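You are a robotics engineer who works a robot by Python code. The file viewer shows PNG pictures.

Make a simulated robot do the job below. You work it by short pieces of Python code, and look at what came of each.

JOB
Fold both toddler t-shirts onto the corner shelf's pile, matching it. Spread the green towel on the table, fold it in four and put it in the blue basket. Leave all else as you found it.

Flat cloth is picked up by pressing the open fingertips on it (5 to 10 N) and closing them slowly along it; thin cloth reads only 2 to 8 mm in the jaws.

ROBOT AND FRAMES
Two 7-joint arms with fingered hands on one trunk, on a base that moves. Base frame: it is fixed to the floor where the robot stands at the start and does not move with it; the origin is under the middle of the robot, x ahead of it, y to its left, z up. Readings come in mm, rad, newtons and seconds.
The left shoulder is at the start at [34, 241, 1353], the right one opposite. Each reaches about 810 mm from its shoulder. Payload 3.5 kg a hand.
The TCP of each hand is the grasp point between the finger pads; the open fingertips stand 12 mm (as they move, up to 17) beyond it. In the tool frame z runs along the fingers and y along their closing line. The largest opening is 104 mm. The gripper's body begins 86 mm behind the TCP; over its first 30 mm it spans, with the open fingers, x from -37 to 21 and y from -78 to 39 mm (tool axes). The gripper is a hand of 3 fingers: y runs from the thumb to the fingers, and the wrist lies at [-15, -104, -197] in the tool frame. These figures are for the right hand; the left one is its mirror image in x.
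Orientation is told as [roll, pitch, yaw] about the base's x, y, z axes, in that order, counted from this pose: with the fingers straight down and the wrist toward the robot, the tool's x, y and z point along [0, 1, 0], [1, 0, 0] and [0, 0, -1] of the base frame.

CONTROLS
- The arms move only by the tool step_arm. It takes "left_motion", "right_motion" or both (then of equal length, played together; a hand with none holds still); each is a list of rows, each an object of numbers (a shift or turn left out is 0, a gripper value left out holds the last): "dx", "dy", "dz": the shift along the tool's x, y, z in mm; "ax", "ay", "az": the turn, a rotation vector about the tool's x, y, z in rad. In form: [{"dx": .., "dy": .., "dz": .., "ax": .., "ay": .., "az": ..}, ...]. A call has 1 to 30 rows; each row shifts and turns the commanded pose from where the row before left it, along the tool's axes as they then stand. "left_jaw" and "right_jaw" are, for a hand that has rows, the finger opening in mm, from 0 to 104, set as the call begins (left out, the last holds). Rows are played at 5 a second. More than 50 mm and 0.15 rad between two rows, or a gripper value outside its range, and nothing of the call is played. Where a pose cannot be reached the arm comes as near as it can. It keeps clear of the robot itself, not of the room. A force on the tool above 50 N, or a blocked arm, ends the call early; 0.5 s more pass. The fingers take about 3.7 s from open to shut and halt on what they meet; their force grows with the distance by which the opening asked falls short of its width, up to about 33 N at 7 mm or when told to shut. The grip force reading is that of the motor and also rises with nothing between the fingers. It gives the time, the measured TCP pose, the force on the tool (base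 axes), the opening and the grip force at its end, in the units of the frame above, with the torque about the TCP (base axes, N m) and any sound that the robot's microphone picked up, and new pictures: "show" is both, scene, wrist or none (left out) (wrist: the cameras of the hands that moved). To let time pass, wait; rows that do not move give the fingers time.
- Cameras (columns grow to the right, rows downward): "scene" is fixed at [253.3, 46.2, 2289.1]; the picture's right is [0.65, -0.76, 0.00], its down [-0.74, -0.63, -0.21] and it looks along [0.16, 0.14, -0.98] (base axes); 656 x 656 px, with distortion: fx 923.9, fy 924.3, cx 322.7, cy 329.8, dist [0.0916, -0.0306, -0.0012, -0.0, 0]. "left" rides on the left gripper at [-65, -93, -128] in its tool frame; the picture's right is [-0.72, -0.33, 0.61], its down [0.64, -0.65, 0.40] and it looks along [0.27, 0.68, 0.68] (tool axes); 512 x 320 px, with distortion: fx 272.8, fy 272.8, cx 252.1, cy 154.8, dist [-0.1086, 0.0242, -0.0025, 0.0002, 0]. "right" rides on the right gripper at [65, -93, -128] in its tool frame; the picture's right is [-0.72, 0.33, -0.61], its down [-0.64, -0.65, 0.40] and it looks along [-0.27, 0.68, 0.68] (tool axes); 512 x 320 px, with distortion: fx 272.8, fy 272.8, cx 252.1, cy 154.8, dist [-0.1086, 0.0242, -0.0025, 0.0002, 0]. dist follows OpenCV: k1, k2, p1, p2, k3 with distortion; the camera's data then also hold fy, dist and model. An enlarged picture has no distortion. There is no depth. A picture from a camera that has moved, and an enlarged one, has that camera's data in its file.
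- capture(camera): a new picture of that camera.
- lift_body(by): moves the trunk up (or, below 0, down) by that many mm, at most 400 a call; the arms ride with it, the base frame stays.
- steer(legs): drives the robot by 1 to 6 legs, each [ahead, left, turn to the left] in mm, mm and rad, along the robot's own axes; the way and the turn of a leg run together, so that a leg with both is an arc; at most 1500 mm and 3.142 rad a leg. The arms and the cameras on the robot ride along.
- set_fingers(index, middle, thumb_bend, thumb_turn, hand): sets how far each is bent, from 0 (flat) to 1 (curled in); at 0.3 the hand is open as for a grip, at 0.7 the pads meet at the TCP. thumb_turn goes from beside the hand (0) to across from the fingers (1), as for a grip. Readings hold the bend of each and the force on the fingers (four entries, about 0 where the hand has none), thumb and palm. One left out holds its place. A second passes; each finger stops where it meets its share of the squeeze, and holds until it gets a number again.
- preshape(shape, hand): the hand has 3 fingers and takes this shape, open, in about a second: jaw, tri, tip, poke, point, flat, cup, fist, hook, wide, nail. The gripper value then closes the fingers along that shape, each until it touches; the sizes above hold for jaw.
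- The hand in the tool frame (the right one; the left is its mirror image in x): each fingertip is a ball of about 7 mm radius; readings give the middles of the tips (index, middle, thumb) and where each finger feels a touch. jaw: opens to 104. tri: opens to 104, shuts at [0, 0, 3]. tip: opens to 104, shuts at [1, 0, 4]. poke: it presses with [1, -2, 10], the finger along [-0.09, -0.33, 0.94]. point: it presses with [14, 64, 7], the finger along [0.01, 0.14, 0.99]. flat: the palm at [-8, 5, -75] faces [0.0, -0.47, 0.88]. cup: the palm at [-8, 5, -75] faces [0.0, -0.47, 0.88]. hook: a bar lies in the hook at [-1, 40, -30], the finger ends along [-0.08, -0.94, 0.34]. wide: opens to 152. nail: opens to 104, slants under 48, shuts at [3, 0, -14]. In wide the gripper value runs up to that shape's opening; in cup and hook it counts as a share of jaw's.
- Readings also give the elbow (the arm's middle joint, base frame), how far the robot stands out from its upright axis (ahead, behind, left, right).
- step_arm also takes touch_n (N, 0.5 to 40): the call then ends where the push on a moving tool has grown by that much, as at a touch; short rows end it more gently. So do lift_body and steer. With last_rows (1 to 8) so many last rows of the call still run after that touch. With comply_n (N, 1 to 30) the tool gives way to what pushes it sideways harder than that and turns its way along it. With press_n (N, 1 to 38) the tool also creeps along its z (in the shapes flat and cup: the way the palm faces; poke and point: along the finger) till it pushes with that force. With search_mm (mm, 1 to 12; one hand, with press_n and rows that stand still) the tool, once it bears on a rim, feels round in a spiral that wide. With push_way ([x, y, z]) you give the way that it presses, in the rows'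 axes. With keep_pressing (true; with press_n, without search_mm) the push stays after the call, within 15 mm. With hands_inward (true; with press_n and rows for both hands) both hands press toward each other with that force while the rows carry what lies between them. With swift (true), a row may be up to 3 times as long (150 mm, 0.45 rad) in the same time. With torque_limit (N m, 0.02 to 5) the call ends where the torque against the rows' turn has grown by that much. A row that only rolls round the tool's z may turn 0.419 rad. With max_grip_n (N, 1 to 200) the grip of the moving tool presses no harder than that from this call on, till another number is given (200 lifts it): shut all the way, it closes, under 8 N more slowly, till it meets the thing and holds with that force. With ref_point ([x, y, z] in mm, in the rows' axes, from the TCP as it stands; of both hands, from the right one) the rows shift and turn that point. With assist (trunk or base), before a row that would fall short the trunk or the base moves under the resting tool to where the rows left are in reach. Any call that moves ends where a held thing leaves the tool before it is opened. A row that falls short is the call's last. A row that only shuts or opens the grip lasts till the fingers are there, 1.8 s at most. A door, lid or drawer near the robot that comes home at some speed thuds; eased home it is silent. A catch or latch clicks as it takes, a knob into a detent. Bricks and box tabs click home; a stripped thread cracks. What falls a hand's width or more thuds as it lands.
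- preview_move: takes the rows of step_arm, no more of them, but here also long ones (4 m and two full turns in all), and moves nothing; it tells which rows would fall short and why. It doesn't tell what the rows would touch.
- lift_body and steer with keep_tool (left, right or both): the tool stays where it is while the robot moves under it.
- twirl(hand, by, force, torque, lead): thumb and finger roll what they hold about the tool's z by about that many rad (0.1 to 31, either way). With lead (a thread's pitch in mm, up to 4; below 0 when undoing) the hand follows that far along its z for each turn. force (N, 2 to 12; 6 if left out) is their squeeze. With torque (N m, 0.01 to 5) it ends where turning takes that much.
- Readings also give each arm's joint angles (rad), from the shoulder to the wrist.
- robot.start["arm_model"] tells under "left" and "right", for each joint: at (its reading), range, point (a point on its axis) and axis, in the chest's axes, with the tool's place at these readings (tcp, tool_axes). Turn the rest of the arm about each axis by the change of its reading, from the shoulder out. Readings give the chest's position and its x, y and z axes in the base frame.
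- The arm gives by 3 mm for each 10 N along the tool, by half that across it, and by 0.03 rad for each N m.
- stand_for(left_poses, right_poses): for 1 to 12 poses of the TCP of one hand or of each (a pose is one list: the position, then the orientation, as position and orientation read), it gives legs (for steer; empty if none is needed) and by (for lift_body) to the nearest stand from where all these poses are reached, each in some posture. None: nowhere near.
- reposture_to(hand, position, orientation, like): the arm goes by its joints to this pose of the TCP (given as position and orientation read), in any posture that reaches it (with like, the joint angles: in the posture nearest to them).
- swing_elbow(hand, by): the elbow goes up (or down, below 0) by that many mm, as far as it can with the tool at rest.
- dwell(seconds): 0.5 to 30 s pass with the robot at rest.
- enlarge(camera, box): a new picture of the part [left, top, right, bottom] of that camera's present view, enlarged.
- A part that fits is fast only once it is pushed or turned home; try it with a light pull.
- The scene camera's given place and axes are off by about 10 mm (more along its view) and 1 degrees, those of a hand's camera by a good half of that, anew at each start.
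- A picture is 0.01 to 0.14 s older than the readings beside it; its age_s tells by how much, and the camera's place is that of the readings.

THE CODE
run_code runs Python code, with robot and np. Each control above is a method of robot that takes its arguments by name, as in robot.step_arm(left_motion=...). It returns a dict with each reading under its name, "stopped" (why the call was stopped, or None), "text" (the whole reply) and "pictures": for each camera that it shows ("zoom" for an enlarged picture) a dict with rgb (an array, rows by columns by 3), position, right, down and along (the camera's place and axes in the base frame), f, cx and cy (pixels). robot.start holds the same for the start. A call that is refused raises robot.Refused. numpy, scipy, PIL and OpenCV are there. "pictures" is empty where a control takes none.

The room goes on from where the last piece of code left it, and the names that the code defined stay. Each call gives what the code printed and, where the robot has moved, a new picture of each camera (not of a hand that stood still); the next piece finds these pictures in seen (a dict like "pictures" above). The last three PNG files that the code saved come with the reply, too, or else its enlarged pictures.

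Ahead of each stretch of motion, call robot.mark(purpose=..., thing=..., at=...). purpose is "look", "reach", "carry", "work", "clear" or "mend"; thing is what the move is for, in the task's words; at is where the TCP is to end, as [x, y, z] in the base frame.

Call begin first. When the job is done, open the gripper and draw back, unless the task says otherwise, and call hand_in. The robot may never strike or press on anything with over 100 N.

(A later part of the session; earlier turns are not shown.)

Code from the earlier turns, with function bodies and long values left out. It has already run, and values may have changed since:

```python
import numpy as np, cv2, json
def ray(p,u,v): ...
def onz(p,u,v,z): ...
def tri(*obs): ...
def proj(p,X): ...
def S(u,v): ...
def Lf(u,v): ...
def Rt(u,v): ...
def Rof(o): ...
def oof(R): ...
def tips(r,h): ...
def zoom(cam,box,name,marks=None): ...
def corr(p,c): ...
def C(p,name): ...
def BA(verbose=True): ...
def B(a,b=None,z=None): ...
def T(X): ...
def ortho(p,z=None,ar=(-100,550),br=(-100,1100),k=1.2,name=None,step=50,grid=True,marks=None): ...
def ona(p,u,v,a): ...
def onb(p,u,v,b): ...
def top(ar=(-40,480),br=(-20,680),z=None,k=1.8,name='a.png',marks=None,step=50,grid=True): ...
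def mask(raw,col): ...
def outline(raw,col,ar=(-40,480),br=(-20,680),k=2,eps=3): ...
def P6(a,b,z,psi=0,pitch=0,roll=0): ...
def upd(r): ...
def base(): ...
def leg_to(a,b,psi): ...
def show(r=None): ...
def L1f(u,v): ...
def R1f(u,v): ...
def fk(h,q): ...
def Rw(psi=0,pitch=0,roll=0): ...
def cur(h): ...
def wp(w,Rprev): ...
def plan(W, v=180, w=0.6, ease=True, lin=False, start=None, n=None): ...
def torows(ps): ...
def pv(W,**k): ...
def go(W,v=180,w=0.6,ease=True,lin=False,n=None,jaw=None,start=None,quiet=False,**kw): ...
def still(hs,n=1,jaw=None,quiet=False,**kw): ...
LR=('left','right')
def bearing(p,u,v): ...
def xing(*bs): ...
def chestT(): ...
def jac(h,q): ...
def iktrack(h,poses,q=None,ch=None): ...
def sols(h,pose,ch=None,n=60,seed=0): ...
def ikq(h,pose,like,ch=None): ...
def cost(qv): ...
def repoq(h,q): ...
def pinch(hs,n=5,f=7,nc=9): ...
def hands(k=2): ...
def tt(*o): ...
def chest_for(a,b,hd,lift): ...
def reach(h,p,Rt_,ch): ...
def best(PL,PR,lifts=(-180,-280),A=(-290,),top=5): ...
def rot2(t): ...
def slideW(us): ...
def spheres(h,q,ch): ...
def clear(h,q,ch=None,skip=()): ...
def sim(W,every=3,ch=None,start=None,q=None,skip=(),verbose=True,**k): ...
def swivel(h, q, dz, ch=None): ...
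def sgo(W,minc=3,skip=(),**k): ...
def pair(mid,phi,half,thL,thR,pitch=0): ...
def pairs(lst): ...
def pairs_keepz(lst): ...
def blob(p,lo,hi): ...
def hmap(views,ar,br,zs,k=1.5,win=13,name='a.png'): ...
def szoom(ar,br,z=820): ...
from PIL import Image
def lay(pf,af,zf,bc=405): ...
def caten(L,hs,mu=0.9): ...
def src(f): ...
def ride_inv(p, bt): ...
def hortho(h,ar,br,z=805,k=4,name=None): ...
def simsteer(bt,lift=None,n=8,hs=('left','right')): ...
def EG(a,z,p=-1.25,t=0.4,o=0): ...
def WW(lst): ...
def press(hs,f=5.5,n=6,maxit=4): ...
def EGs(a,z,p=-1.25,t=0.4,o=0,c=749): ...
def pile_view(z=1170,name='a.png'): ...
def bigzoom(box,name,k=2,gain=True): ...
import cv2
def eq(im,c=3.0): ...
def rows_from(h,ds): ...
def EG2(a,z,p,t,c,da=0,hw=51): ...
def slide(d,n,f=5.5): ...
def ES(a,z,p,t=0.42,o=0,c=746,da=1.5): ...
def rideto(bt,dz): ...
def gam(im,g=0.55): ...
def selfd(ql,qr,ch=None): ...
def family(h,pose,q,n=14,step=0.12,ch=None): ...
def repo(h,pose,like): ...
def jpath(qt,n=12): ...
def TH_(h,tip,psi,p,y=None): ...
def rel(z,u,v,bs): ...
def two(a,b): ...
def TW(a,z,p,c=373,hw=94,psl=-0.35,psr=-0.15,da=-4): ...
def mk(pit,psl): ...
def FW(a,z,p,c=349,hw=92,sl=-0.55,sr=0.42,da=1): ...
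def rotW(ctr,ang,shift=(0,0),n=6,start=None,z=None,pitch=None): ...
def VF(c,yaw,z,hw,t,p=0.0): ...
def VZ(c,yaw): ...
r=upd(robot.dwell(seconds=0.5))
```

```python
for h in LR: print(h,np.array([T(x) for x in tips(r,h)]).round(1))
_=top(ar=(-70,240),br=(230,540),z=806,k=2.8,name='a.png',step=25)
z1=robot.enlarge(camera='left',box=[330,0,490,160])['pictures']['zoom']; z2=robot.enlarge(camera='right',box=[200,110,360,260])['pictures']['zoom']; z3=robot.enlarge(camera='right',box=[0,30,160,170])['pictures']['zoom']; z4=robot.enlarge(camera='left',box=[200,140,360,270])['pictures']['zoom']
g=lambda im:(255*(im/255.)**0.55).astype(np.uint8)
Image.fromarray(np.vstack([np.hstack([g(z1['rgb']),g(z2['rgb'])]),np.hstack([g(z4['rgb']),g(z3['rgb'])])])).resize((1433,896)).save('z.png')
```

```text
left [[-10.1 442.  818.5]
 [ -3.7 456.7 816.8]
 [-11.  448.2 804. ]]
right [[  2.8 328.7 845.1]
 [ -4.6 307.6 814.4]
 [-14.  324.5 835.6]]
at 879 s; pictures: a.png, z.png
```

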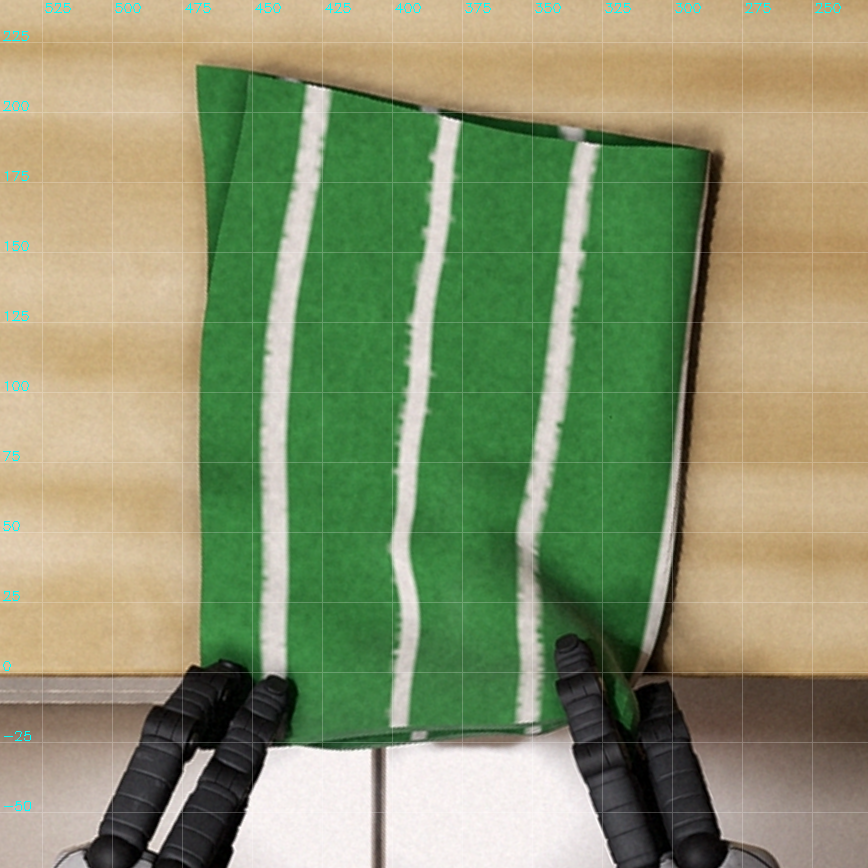

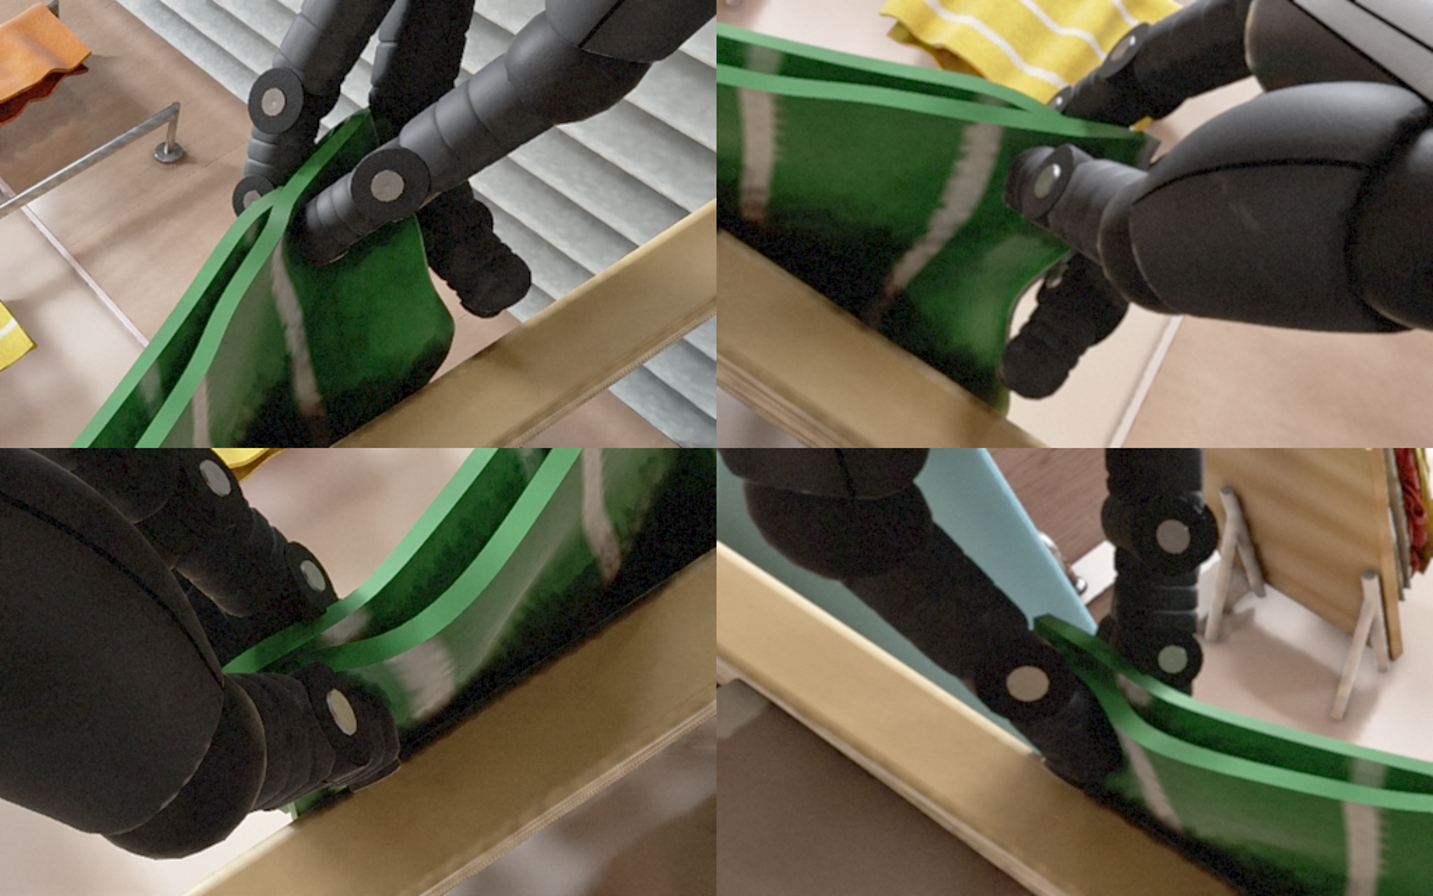

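```python
GP={'left':np.array([0,-7,3.]),'right':np.array([7,22,-5.])}
def GW(h,G,psi,p): return (*(np.array(G,float)-Rw(psi,p,0)@GP[h]),psi,p,0)
def G2(l,r_,p,t=0.4,bL=449,bR=324): return GW('left',(l[0],bL,l[1]),-t,p),GW('right',(r_[0],bR,r_[1]),t,p)
for h in LR: p,R=cur(h); print(h,(p+R@GP[h]).round(1))
W=WW([G2((-16,838),(-16,856),-1.15),G2((-4,868),(-8,878),-0.95),G2((25,889),(22,898),-0.65),G2((72,895),(72,904),-0.3)])
res=sim(W,every=3,v=110)
print([selfd(a[0],b[0])[0] for a,b in zip(res['left'][0],res['right'][0])])
pv(W,v=110);
```

```text
left [ -9.5 448.4 811.8]
right [-10.6 324.6 841.4]
left min clearance (65, 'thumb', 'unit') row 0 of 10 max err 0 end q [ 0.41  0.39 -0.58  2.11  0.2  -1.19  0.38] elb [-251.  695.  945.]
   0 [-10. 449. 819.] elb [-444.  601.  922.] q [-0.27  0.04 -0.2   1.55 -0.3   0.77  0.25] err 0 0.0 (65, 'thumb', 'unit')
   3 [ -9. 449. 867.] elb [-468.  638.  934.] q [-0.36  0.17 -0.29  1.99 -0.36  0.19  0.37] err 0 0.0 (98, 'thumb', 'unit')
   6 [ 24. 448. 895.] elb [-383.  703.  929.] q [-0.07  0.41 -0.49  2.24 -0.19 -0.58  0.46] err 0 0.0 (122, 'wrist', 'basket')
   9 [ 69. 447. 900.] elb [-269.  700.  940.] q [ 0.34  0.41 -0.57  2.15  0.15 -1.12  0.39] err 0 0.0 (128, 'wrist', 'basket')
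   10 [ 77. 447. 900.] elb [-251.  695.  945.] q [ 0.41  0.39 -0.58  2.11  0.2  -1.19  0.38] err 0 0.0 (130, 'fore', 'basket')
right min clearance (72, 'hand', 'table') row 0 of 10 max err 0 end q [ 0.58  0.45 -0.92  2.11  0.08 -1.22  0.72] elb [-214.    2.  967.]
   0 [-10. 317. 819.] elb [-329.   11.  927.] q [ 0.17  0.43 -1.14  1.5  -2.13 -1.    2.41] err 0 0.0 (72, 'hand', 'table')
   3 [-15. 315. 850.] elb [-366.  -10.  935.] q [ 0.02  0.5  -0.95  1.89 -1.75 -0.64  1.97] err 0 0.0 (101, 'hand', 'table')
   6 [  8. 312. 879.] elb [-327.  -16.  939.] q [ 0.15  0.52 -0.9   2.18 -0.64 -0.76  1.  ] err 0 0.0 (127, 'hand', 'table')
   9 [ 48. 310. 892.] elb [-229.   -4.  961.] q [ 0.52  0.47 -0.92  2.14 -0.01 -1.17  0.74] err 0 0.0 (150, 'hand', 'table')
   10 [ 57. 310. 893.] elb [-214.    2.  967.] q [ 0.58  0.45 -0.92  2.11  0.08 -1.22  0.72] err 0 0.0 (153, 'hand', 'table')
[87, 90, 94, 97, 98, 98, 95, 91, 86, 79, 75]
10 rows: every row is in reach
left fingertips at the last pose, as now bent (base frame): [[302.0, 378.0, 897.0], [301.0, 395.0, 896.0], [288.0, 383.0, 892.0]]
right fingertips at the last pose, as now bent (base frame): [[352.0, 276.0, 899.0], [324.0, 231.0, 892.0], [337.0, 267.0, 908.0]]
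at 879 s; pictures: scene, right
```

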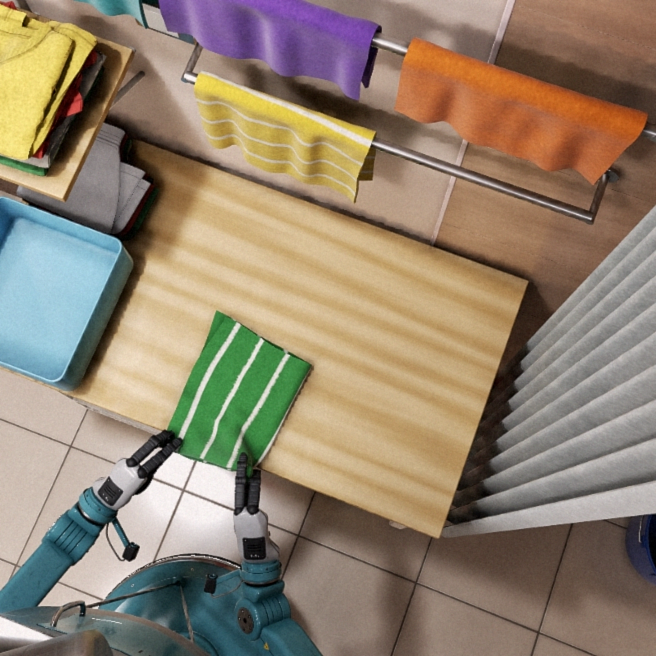

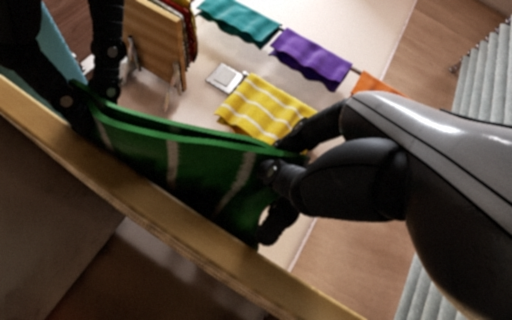

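```python
r=upd(robot.dwell(seconds=0.5)); show()
for h in LR: print(h,r[h+'_fingertips'],r[h+'_bend'],np.array([T(x) for x in tips(r,h)]).round(1))
z1=robot.enlarge(camera='left',box=[330,0,490,160])['pictures']['zoom']; z2=robot.enlarge(camera='right',box=[200,110,360,260])['pictures']['zoom']
Image.fromarray(np.hstack([g(z1['rgb']),g(z2['rgb'])])).resize((1433,448)).save('z.png')
```

```text
t 879.4 stop: None base [-417.243  352.661    0.002] chest [-374.  354. 1214.]
  left [-10.1 448.4 819.5] rpy [-0.    -1.25  -0.398] F [-7.9 -6.7 -0.3] gap 0.0 grip 32.9 elb [-444.  600.  922.] q [-0.27  0.04 -0.2   1.55 -0.3   0.76  0.25]
  right [-10.2 317.5 818.7] rpy [-0.007 -1.244  0.405] F [0.3 2.2 0.1] gap 5.4 grip 32.8 elb [-328.   11.  927.] q [ 0.17  0.43 -1.14  1.5  -2.13 -1.    2.41]
left [[-6.2, 1.4, 2.8], [9.9, -1.6, 3.4], [-2.3, -14.9, 4.1]] [0.71, 0.72, 0.66, 1.0] [[ -9.6 441.5 819.9]
 [ -3.7 456.5 816.9]
 [-11.7 446.6 804.1]]
right [[5.7, 38.3, 4.6], [-9.4, -11.8, -2.0], [8.1, 25.2, -7.4]] [0.46, 0.76, 0.7, 1.0] [[  2.9 329.3 853.5]
 [-11.8 306.6 808.2]
 [-12.4 325.4 844.9]]
at 879 s; pictures: scene, z.png
```

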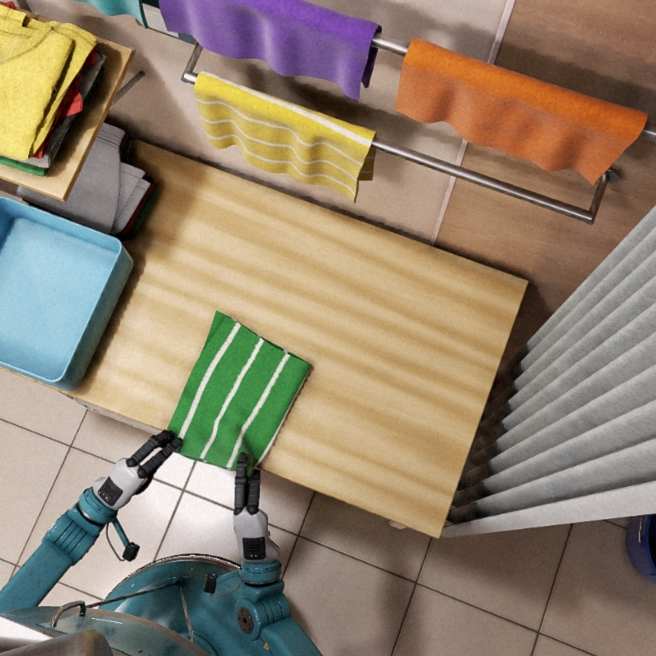

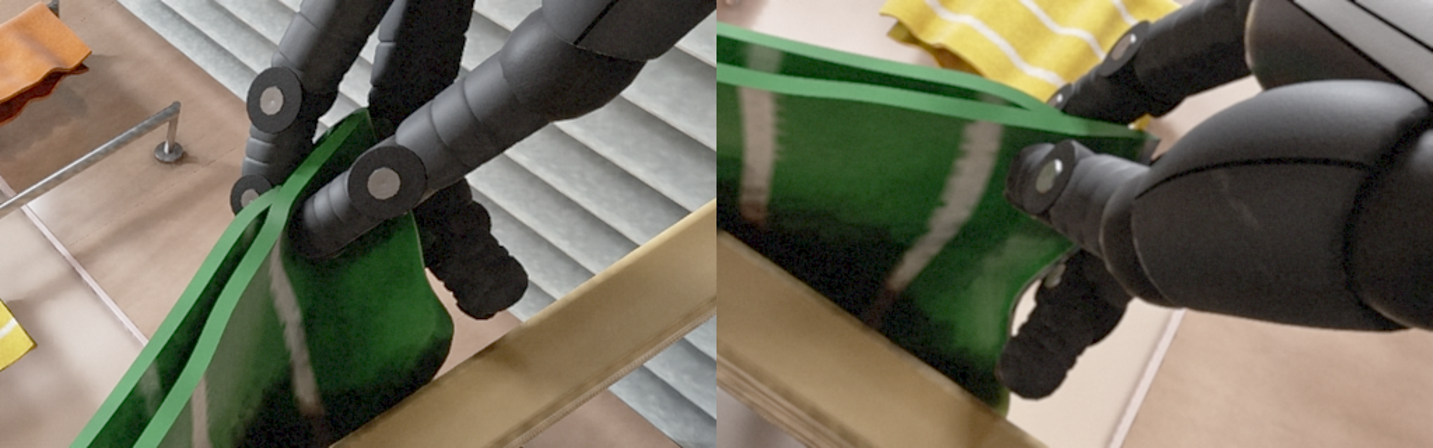

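```python
GP['right']=np.array([7,31.5,-6.])
robot.mark(purpose="work",thing="green towel: cross fold",at=list(B(160,447,835)))
W=WW([G2((-16,840),(-13,862),-1.15,bR=325),G2((-4,868),(-6,880),-0.95,bR=325),G2((25,889),(22,898),-0.65),G2((72,895),(72,904),-0.3)])
r=sgo(W,v=110,n=12)
for h in LR: print(h,r[h+'_fingertips'])
_=top(ar=(-40,240),br=(230,540),z=806,k=2.8,name='a.png',step=25); hands()
```

```text
left min clearance (65, 'thumb', 'unit') row 0 of 12 max err 0 end q [ 0.4   0.38 -0.57  2.11  0.2  -1.19  0.37] elb [-252.  693.  943.]
right min clearance (72, 'hand', 'table') row 0 of 12 max err 0 end q [ 0.55  0.47 -0.92  2.13  0.06 -1.22  0.72] elb [-221.   -3.  965.]
t 882.3 stop: None base [-417.243  352.661    0.002] chest [-374.  354. 1214.]
  left [ 76.3 446.6 900.2] rpy [-0.002 -0.3   -0.399] F [-2.  -2.6 -0.4] gap 0.0 grip 32.9 elb [-256.  689.  940.] q [ 0.39  0.36 -0.55  2.11  0.2  -1.2   0.34]
  right [ 47.7 306.5 889.8] rpy [ 0.009 -0.304  0.405] F [ 0.4  2.6 -0.6] gap 3.8 grip 32.8 elb [-220.   -8.  968.] q [ 0.56  0.49 -0.93  2.14  0.08 -1.2   0.74]
left [[-5.5, 0.3, 2.8], [11.0, -2.5, 3.6], [-1.0, -15.7, 4.2]]
right [[5.0, 37.3, 4.5], [-10.1, -12.8, -3.0], [8.8, 22.7, -6.8]]
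at 883 s; pictures: scene, right, left, a.png, h.png
```

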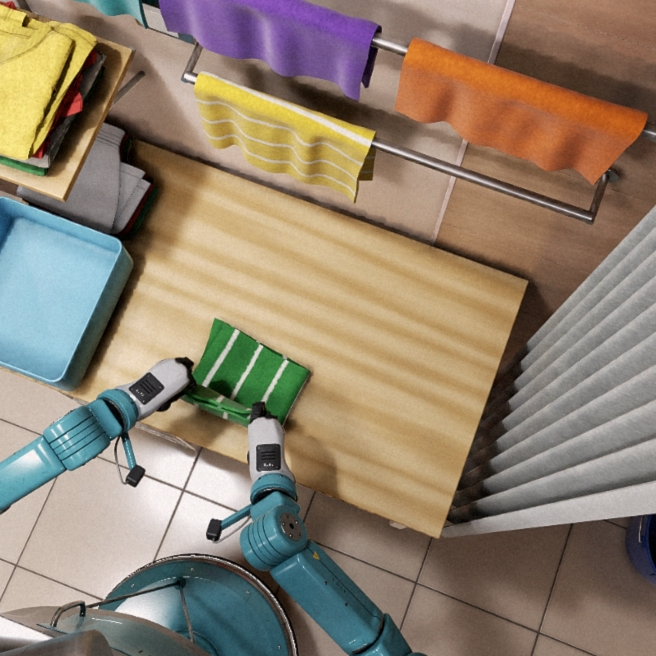

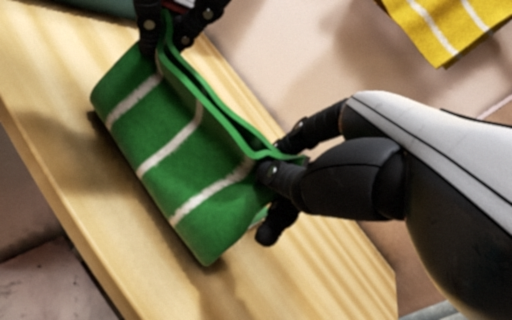

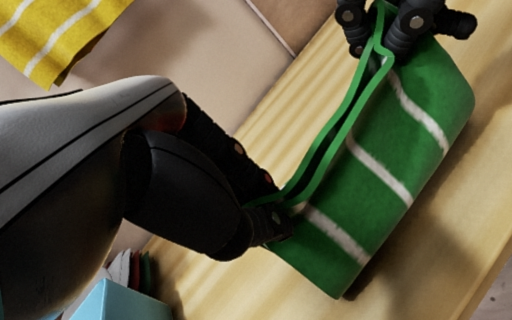

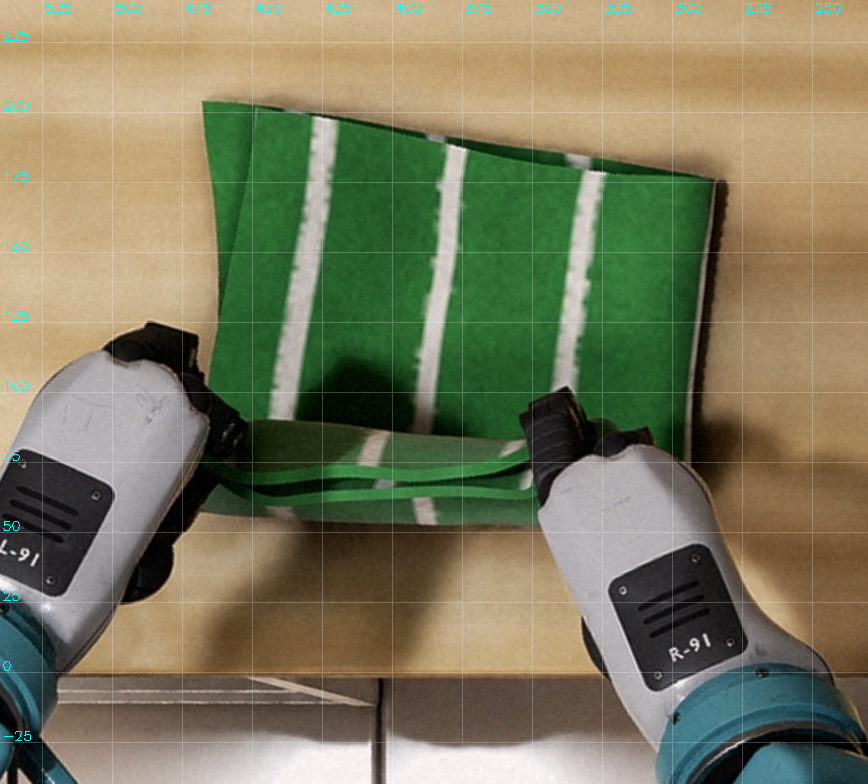

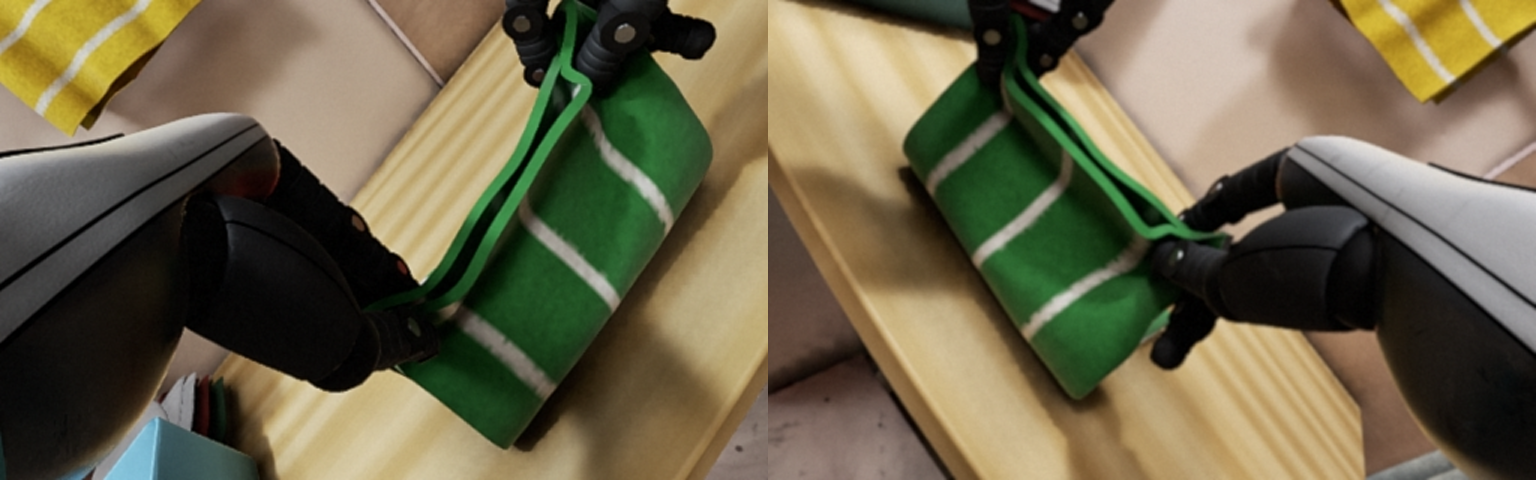

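```python
def G3(l,r_,p,yaw=0,t=0.4): return GW('left',l,yaw-t,p),GW('right',r_,yaw+t,p)
GP['right']=np.array([7,30,-6.])
W=WW([G3((120,447,885),(116,320,892),0.0,-0.03,0.38),G3((150,444,860),(143,316,864),0.2,-0.06,0.38),G3((164,443,838),(156,314,840),0.3,-0.08,0.38)])
res=sim(W,every=3,v=110,n=10)
print([selfd(a[0],b[0]) for a,b in zip(res['left'][0],res['right'][0])][-4:])
pv(W,v=110,n=10);
```

```text
left min clearance (77, 'fore', 'basket') row 6 of 10 max err 0 end q [ 0.99  0.06 -0.63  1.04  0.49 -1.41  0.05] elb [-109.  595. 1033.]
   0 [ 76. 447. 900.] elb [-256.  688.  940.] q [ 0.38  0.36 -0.55  2.11  0.2  -1.2   0.34] err 0 0.0 (131, 'fore', 'basket')
   3 [108. 445. 895.] elb [-201.  668.  960.] q [ 0.59  0.29 -0.57  1.9   0.33 -1.36  0.29] err 0 0.0 (97, 'fore', 'basket')
   6 [142. 443. 878.] elb [-150.  638.  991.] q [ 0.79  0.2  -0.6   1.55  0.43 -1.46  0.2 ] err 0 0.0 (77, 'fore', 'basket')
   9 [168. 440. 845.] elb [-114.  602. 1026.] q [ 0.96  0.08 -0.63  1.12  0.49 -1.42  0.07] err 0 0.0 (86, 'fore', 'basket')
   10 [171. 440. 839.] elb [-109.  595. 1033.] q [ 0.99  0.06 -0.63  1.04  0.49 -1.41  0.05] err 0 0.0 (90, 'fore', 'basket')
right min clearance (106, 'hand', 'table') row 10 of 10 max err 0 end q [ 0.97  0.16 -0.89  1.3   0.57 -1.47  0.48] elb [-115.   88. 1027.]
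   0 [ 48. 307. 890.] elb [-220.   -8.  968.] q [ 0.56  0.49 -0.93  2.14  0.07 -1.2   0.74] err 0 0.0 (150, 'hand', 'table')
   3 [ 74. 305. 888.] elb [-178.   17.  984.] q [ 0.72  0.4  -0.91  1.97  0.29 -1.36  0.68] err 0 0.0 (153, 'hand', 'table')
   6 [103. 302. 878.] elb [-140.   49. 1006.] q [ 0.87  0.29 -0.89  1.7   0.46 -1.47  0.59] err 0 0.0 (139, 'elbow', 'curtain')
   9 [126. 299. 849.] elb [-118.   83. 1024.] q [ 0.96  0.18 -0.89  1.35  0.56 -1.48  0.5 ] err 0 0.0 (113, 'hand', 'table')
   10 [129. 298. 843.] elb [-115.   88. 1027.] q [ 0.97  0.16 -0.89  1.3   0.57 -1.47  0.48] err 0 0.0 (106, 'hand', 'table')
[(36, 'cam', 'cam'), (30, 'cam', 'cam'), (25, 'cam', 'cam'), (23, 'cam', 'cam')]
10 rows: every row is in reach
left fingertips at the last pose, as now bent (base frame): [[392.0, 403.0, 836.0], [391.0, 420.0, 837.0], [378.0, 409.0, 839.0]]
right fingertips at the last pose, as now bent (base frame): [[426.0, 283.0, 828.0], [397.0, 244.0, 849.0], [416.0, 279.0, 843.0]]
at 883 s; pictures: scene
```

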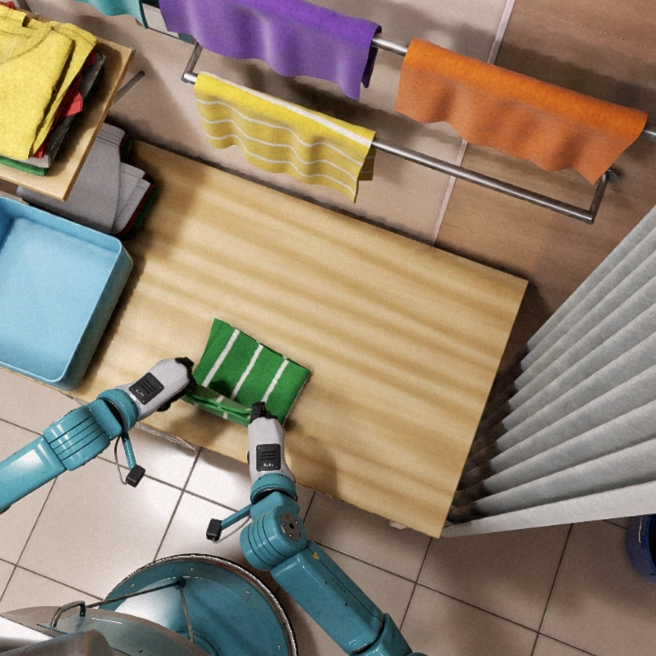

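```python
r=sgo(W,v=110,n=10)
for h in LR: print(h,r[h+'_fingertips'],np.array([T(x) for x in tips(r,h)]).round(1))
_=top(ar=(-10,250),br=(230,540),z=812,k=2.8,name='a.png',step=25); hands()
```

```text
left min clearance (77, 'fore', 'basket') row 6 of 10 max err 0 end q [ 0.99  0.06 -0.63  1.04  0.49 -1.41  0.05] elb [-109.  595. 1033.]
right min clearance (106, 'hand', 'table') row 10 of 10 max err 0 end q [ 0.97  0.16 -0.89  1.3   0.57 -1.47  0.48] elb [-115.   88. 1027.]
t 885.0 stop: None base [-417.243  352.661    0.002] chest [-374.  354. 1213.]
  left [171.7 437.7 840.7] rpy [-0.005  0.298 -0.464] F [ 0.3 -5.3  1.8] gap 0.0 grip 32.9 elb [-105.  601. 1038.] q [ 1.01  0.08 -0.7   1.03  0.56 -1.39  0.08]
  right [128.4 299.1 844.5] rpy [0.002 0.299 0.302] F [ 1.7  5.  -1.4] gap 3.4 grip 33.4 elb [-116.   90. 1025.] q [ 0.97  0.15 -0.87  1.3   0.56 -1.48  0.48]
left [[-5.5, -1.8, 3.3], [11.0, -2.5, 3.6], [-2.3, -15.1, 4.0]] [[166.8 434.  838.1]
 [173.5 449.1 837.9]
 [156.7 442.6 841.3]]
right [[6.0, 37.5, 3.3], [-10.1, -12.8, -3.0], [7.5, 21.9, -6.5]] [[159.9 315.2 830.3]
 [120.6 286.  851.1]
 [148.  313.  844.3]]
at 885 s; pictures: scene, right, left, a.png, h.png
```

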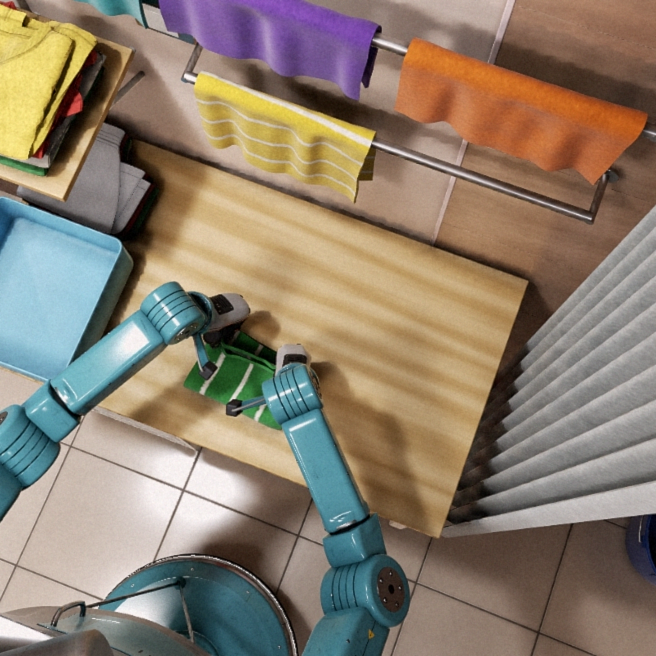

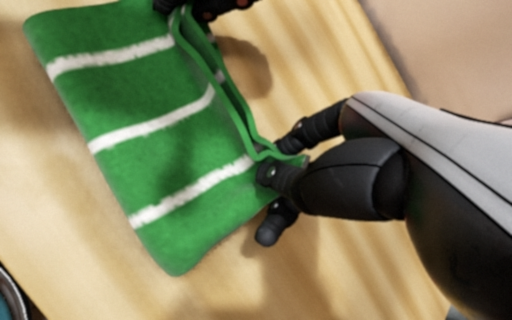

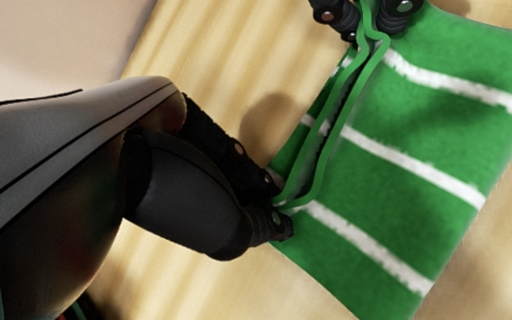

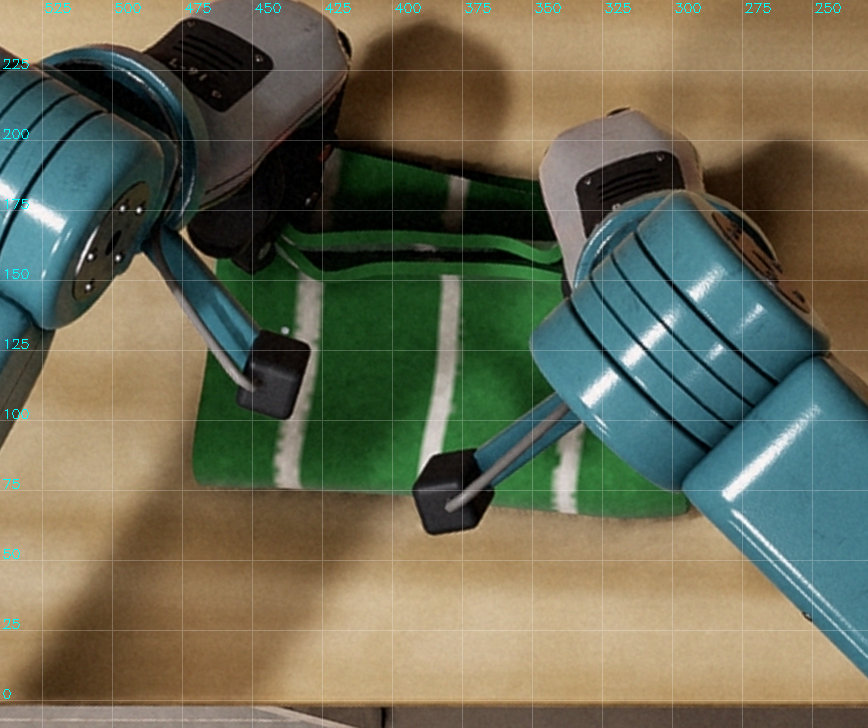

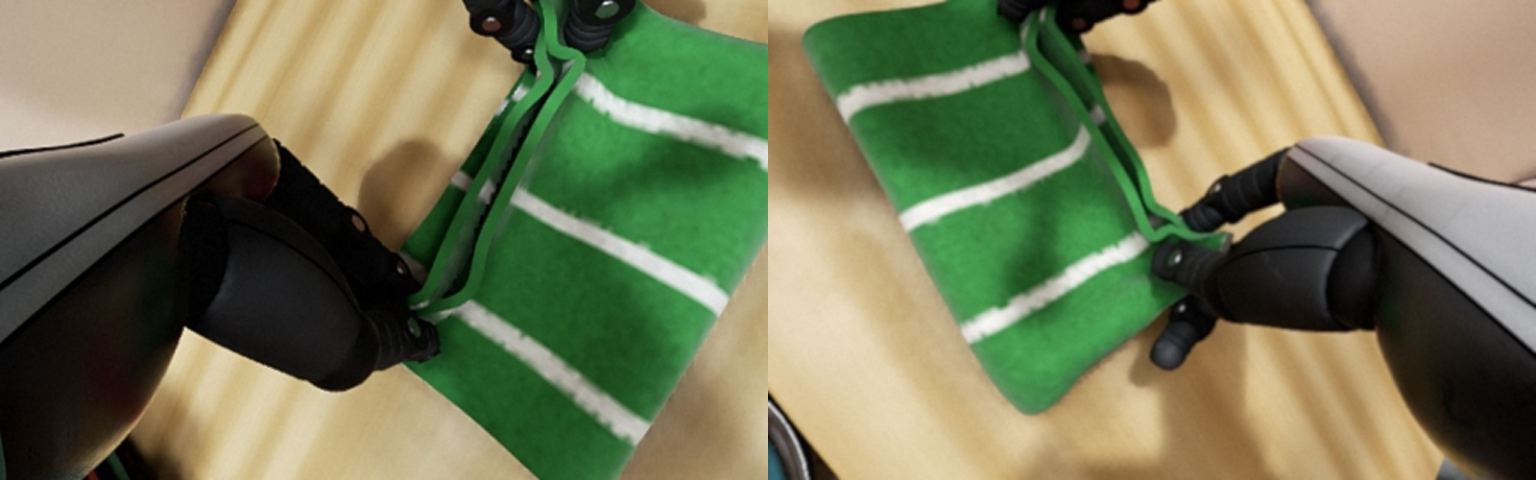

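```python
pL=robot.capture(camera='left')['pictures']['left']; pR=robot.capture(camera='right')['pictures']['right']
zL=robot.enlarge(camera='left',box=[250,0,512,320])['pictures']['zoom']; zR=robot.enlarge(camera='right',box=[10,0,330,290])['pictures']['zoom']
zS=robot.enlarge(camera='scene',box=[175,310,315,450])['pictures']['zoom']
Image.fromarray(cv2.resize(g(pL['rgb']),None,fx=2.5,fy=2.5,interpolation=cv2.INTER_CUBIC)).save('zl.png')
Image.fromarray(cv2.resize(g(pR['rgb']),None,fx=2.5,fy=2.5,interpolation=cv2.INTER_CUBIC)).save('zr.png')
Image.fromarray(cv2.resize(g(zS['rgb']),None,fx=1.5,fy=1.5,interpolation=cv2.INTER_CUBIC)).save('zs.png')
```

```text
at 885 s; pictures: zl.png, zr.png, zs.png
```

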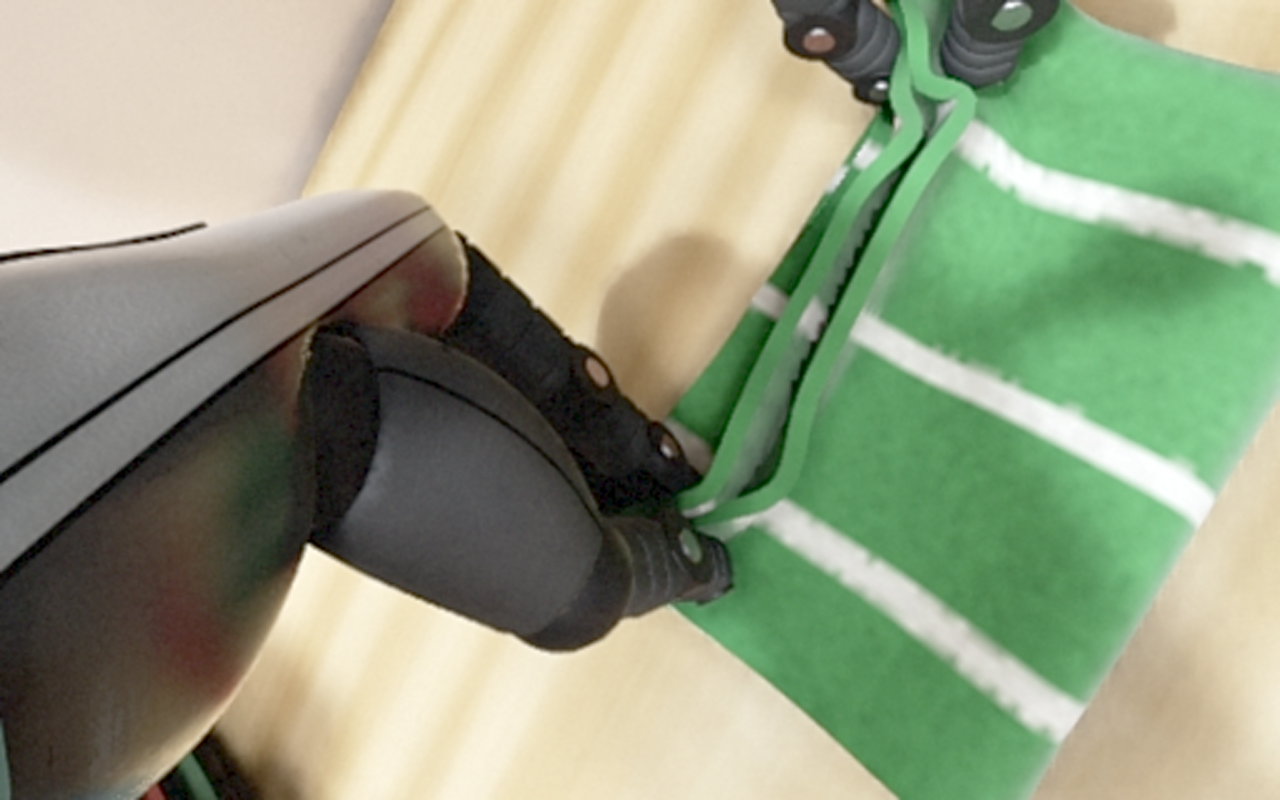

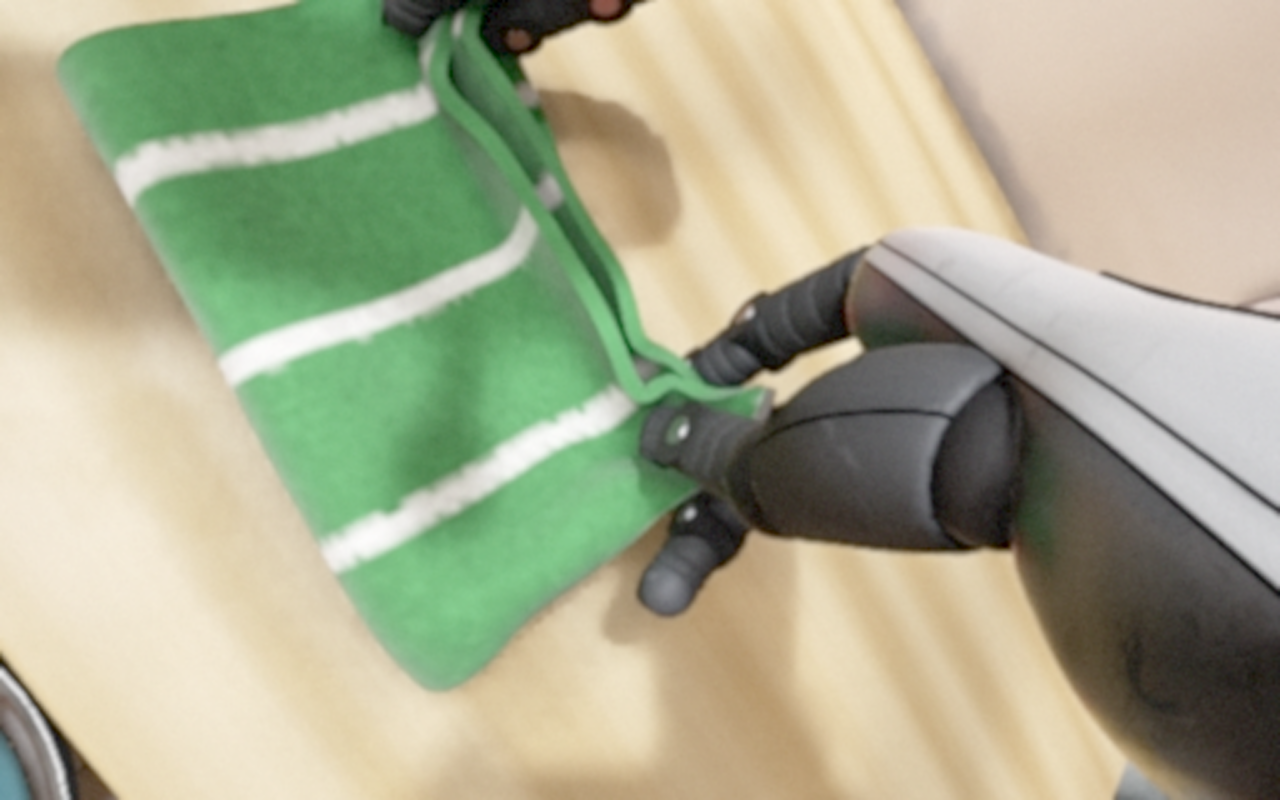

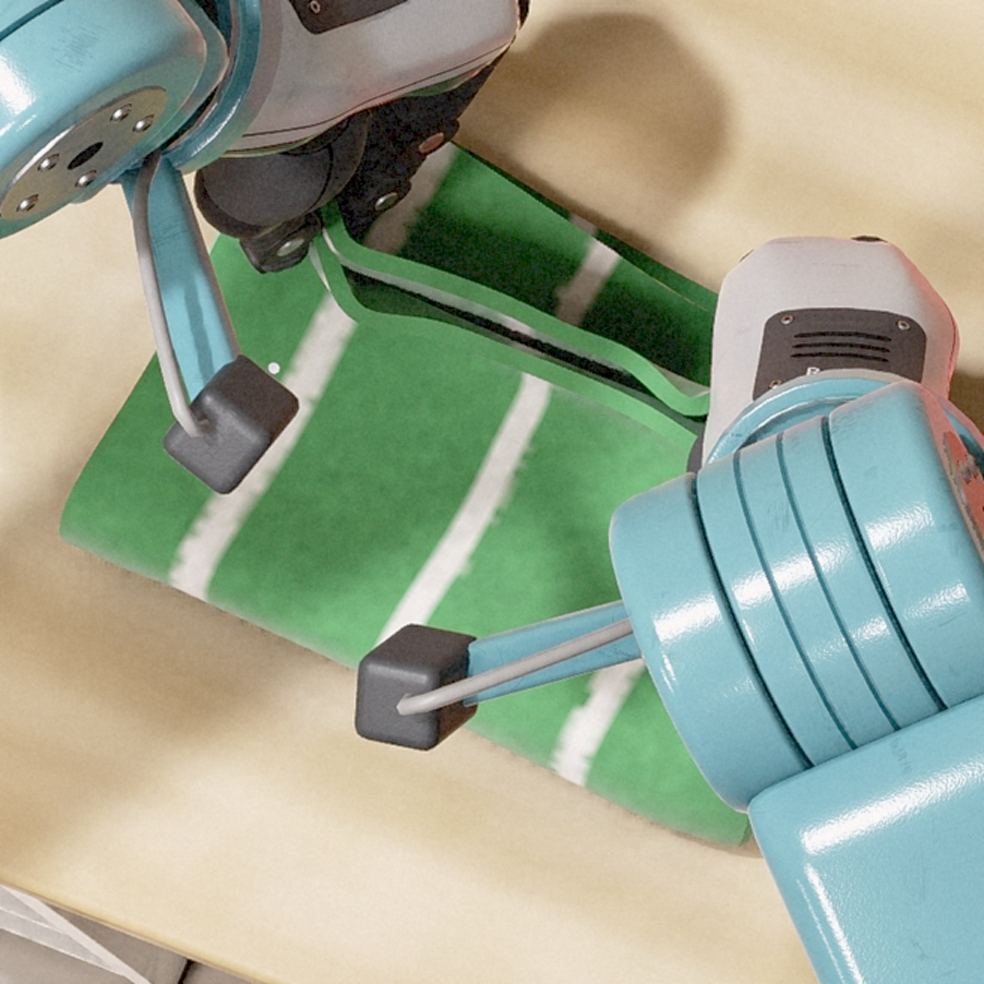

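```python
L_=lambda x,y:(pL,'left',(x+.5)/2.5-.5,(y+.5)/2.5-.5); R_=lambda x,y:(pR,'right',(x+.5)/2.5-.5,(y+.5)/2.5-.5); S_=lambda x,y:(zS,'scene',(x+.5)/1.5-.5,(y+.5)/1.5-.5)
print('mid stripe end outer',tt(L_(852,322),R_(528,212),S_(537,374)))
print('mid stripe end inner',tt(L_(803,315),R_(555,182),S_(515,322)))
print('right stripe end outer',tt(L_(968,125),R_(625,395)))
print('right corner',tt(R_(768,392),L_(915,-60)))
print('fold mid',tt(L_(1205,508),R_(228,372)))
print('fold left stripe',tt(L_(1072,725),R_(125,188),S_(187,588)))
print('fold right stripe',tt(R_(330,558),S_(570,775)))
print('fold right corner',tt(R_(440,690),S_(742,845)))
print('fold left corner',tt(R_(60,62),S_(62,535)))
print('far mid',tt(L_(760,297),S_(605,247)))
print('far right stripe',T(onz(C(pL,'left'),862/2.5,152/2.5,808)).round(0))
```

```text
mid stripe end outer (array([150., 379., 842.]), [1.8, 2.4, 3.9])
mid stripe end inner (array([157., 383., 850.]), [1.5, 0.4, 1.1])
right stripe end outer (array([148., 328., 838.]), [0.1, 0.1])
right corner (array([161., 313., 873.]), [0.8, 0.8])
fold mid (array([ 74., 385., 817.]), [0.9, 0.9])
fold left stripe (array([ 77., 437., 812.]), [0.2, 0.2, 0.3])
fold right stripe (array([ 67., 336., 819.]), [0.1, 0.1])
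fold right corner (array([ 68., 294., 816.]), [1.5, 1.5])
fold left corner (array([ 78., 467., 820.]), [0.8, 0.8])
far mid (array([187., 376., 814.]), [0.4, 0.4])
far right stripe [180. 327. 808.]
at 885 s; pictures: none, as the robot has not moved
```

```python
robot.mark(purpose="work",thing="green towel: let the edge fall and brush it flat",at=list(B(205,437,832)))
r=go({'left':[(171,439,837,-0.46,0.3,0)],'right':[(121,299,841,0.3,0.3,0)]},n=2,quiet=True)
r=upd(robot.set_fingers(index=0.4,middle=0.4,thumb_bend=0.69,hand='right'))
r=still(['left'],n=4,jaw=28)
for h in LR: print(h,r[h+'_fingertips'],np.array([T(x) for x in tips(r,h)]).round(1))
_=top(ar=(-10,250),br=(230,540),z=812,k=2.8,name='a.png',step=25); hands()
```

```text
t 888.7 stop: None base [-417.243  352.661    0.002] chest [-374.  354. 1213.]
  left [171.9 441.8 834.9] rpy [ 0.007  0.297 -0.459] F [1.  0.9 0.5] gap 28.3 grip 0.0 elb [-107.  603. 1035.] q [ 1.    0.09 -0.7   1.03  0.55 -1.38  0.08]
  right [121.8 296.3 839.5] rpy [-0.005  0.298  0.292] F [ 0.4  0.4 -0.8] gap 40.3 grip 0.1 elb [-121.   85. 1020.] q [ 0.95  0.17 -0.88  1.34  0.54 -1.48  0.5 ]
left [[-5.9, 21.2, 4.1], [10.9, 20.7, 3.4], [0.7, -21.5, 3.3]] [[186.3 428.1 824.7]
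 [193.6 443.2 825.7]
 [152.9 452.  838. ]]
right [[5.9, 45.5, 4.1], [-10.7, 46.5, 4.3], [-1.9, -9.2, 2.7]] [[160.6 314.1 822.2]
 [166.3 298.4 821.8]
 [113.2 291.7 839.6]]
at 889 s; pictures: scene, right, left, a.png, h.png
```

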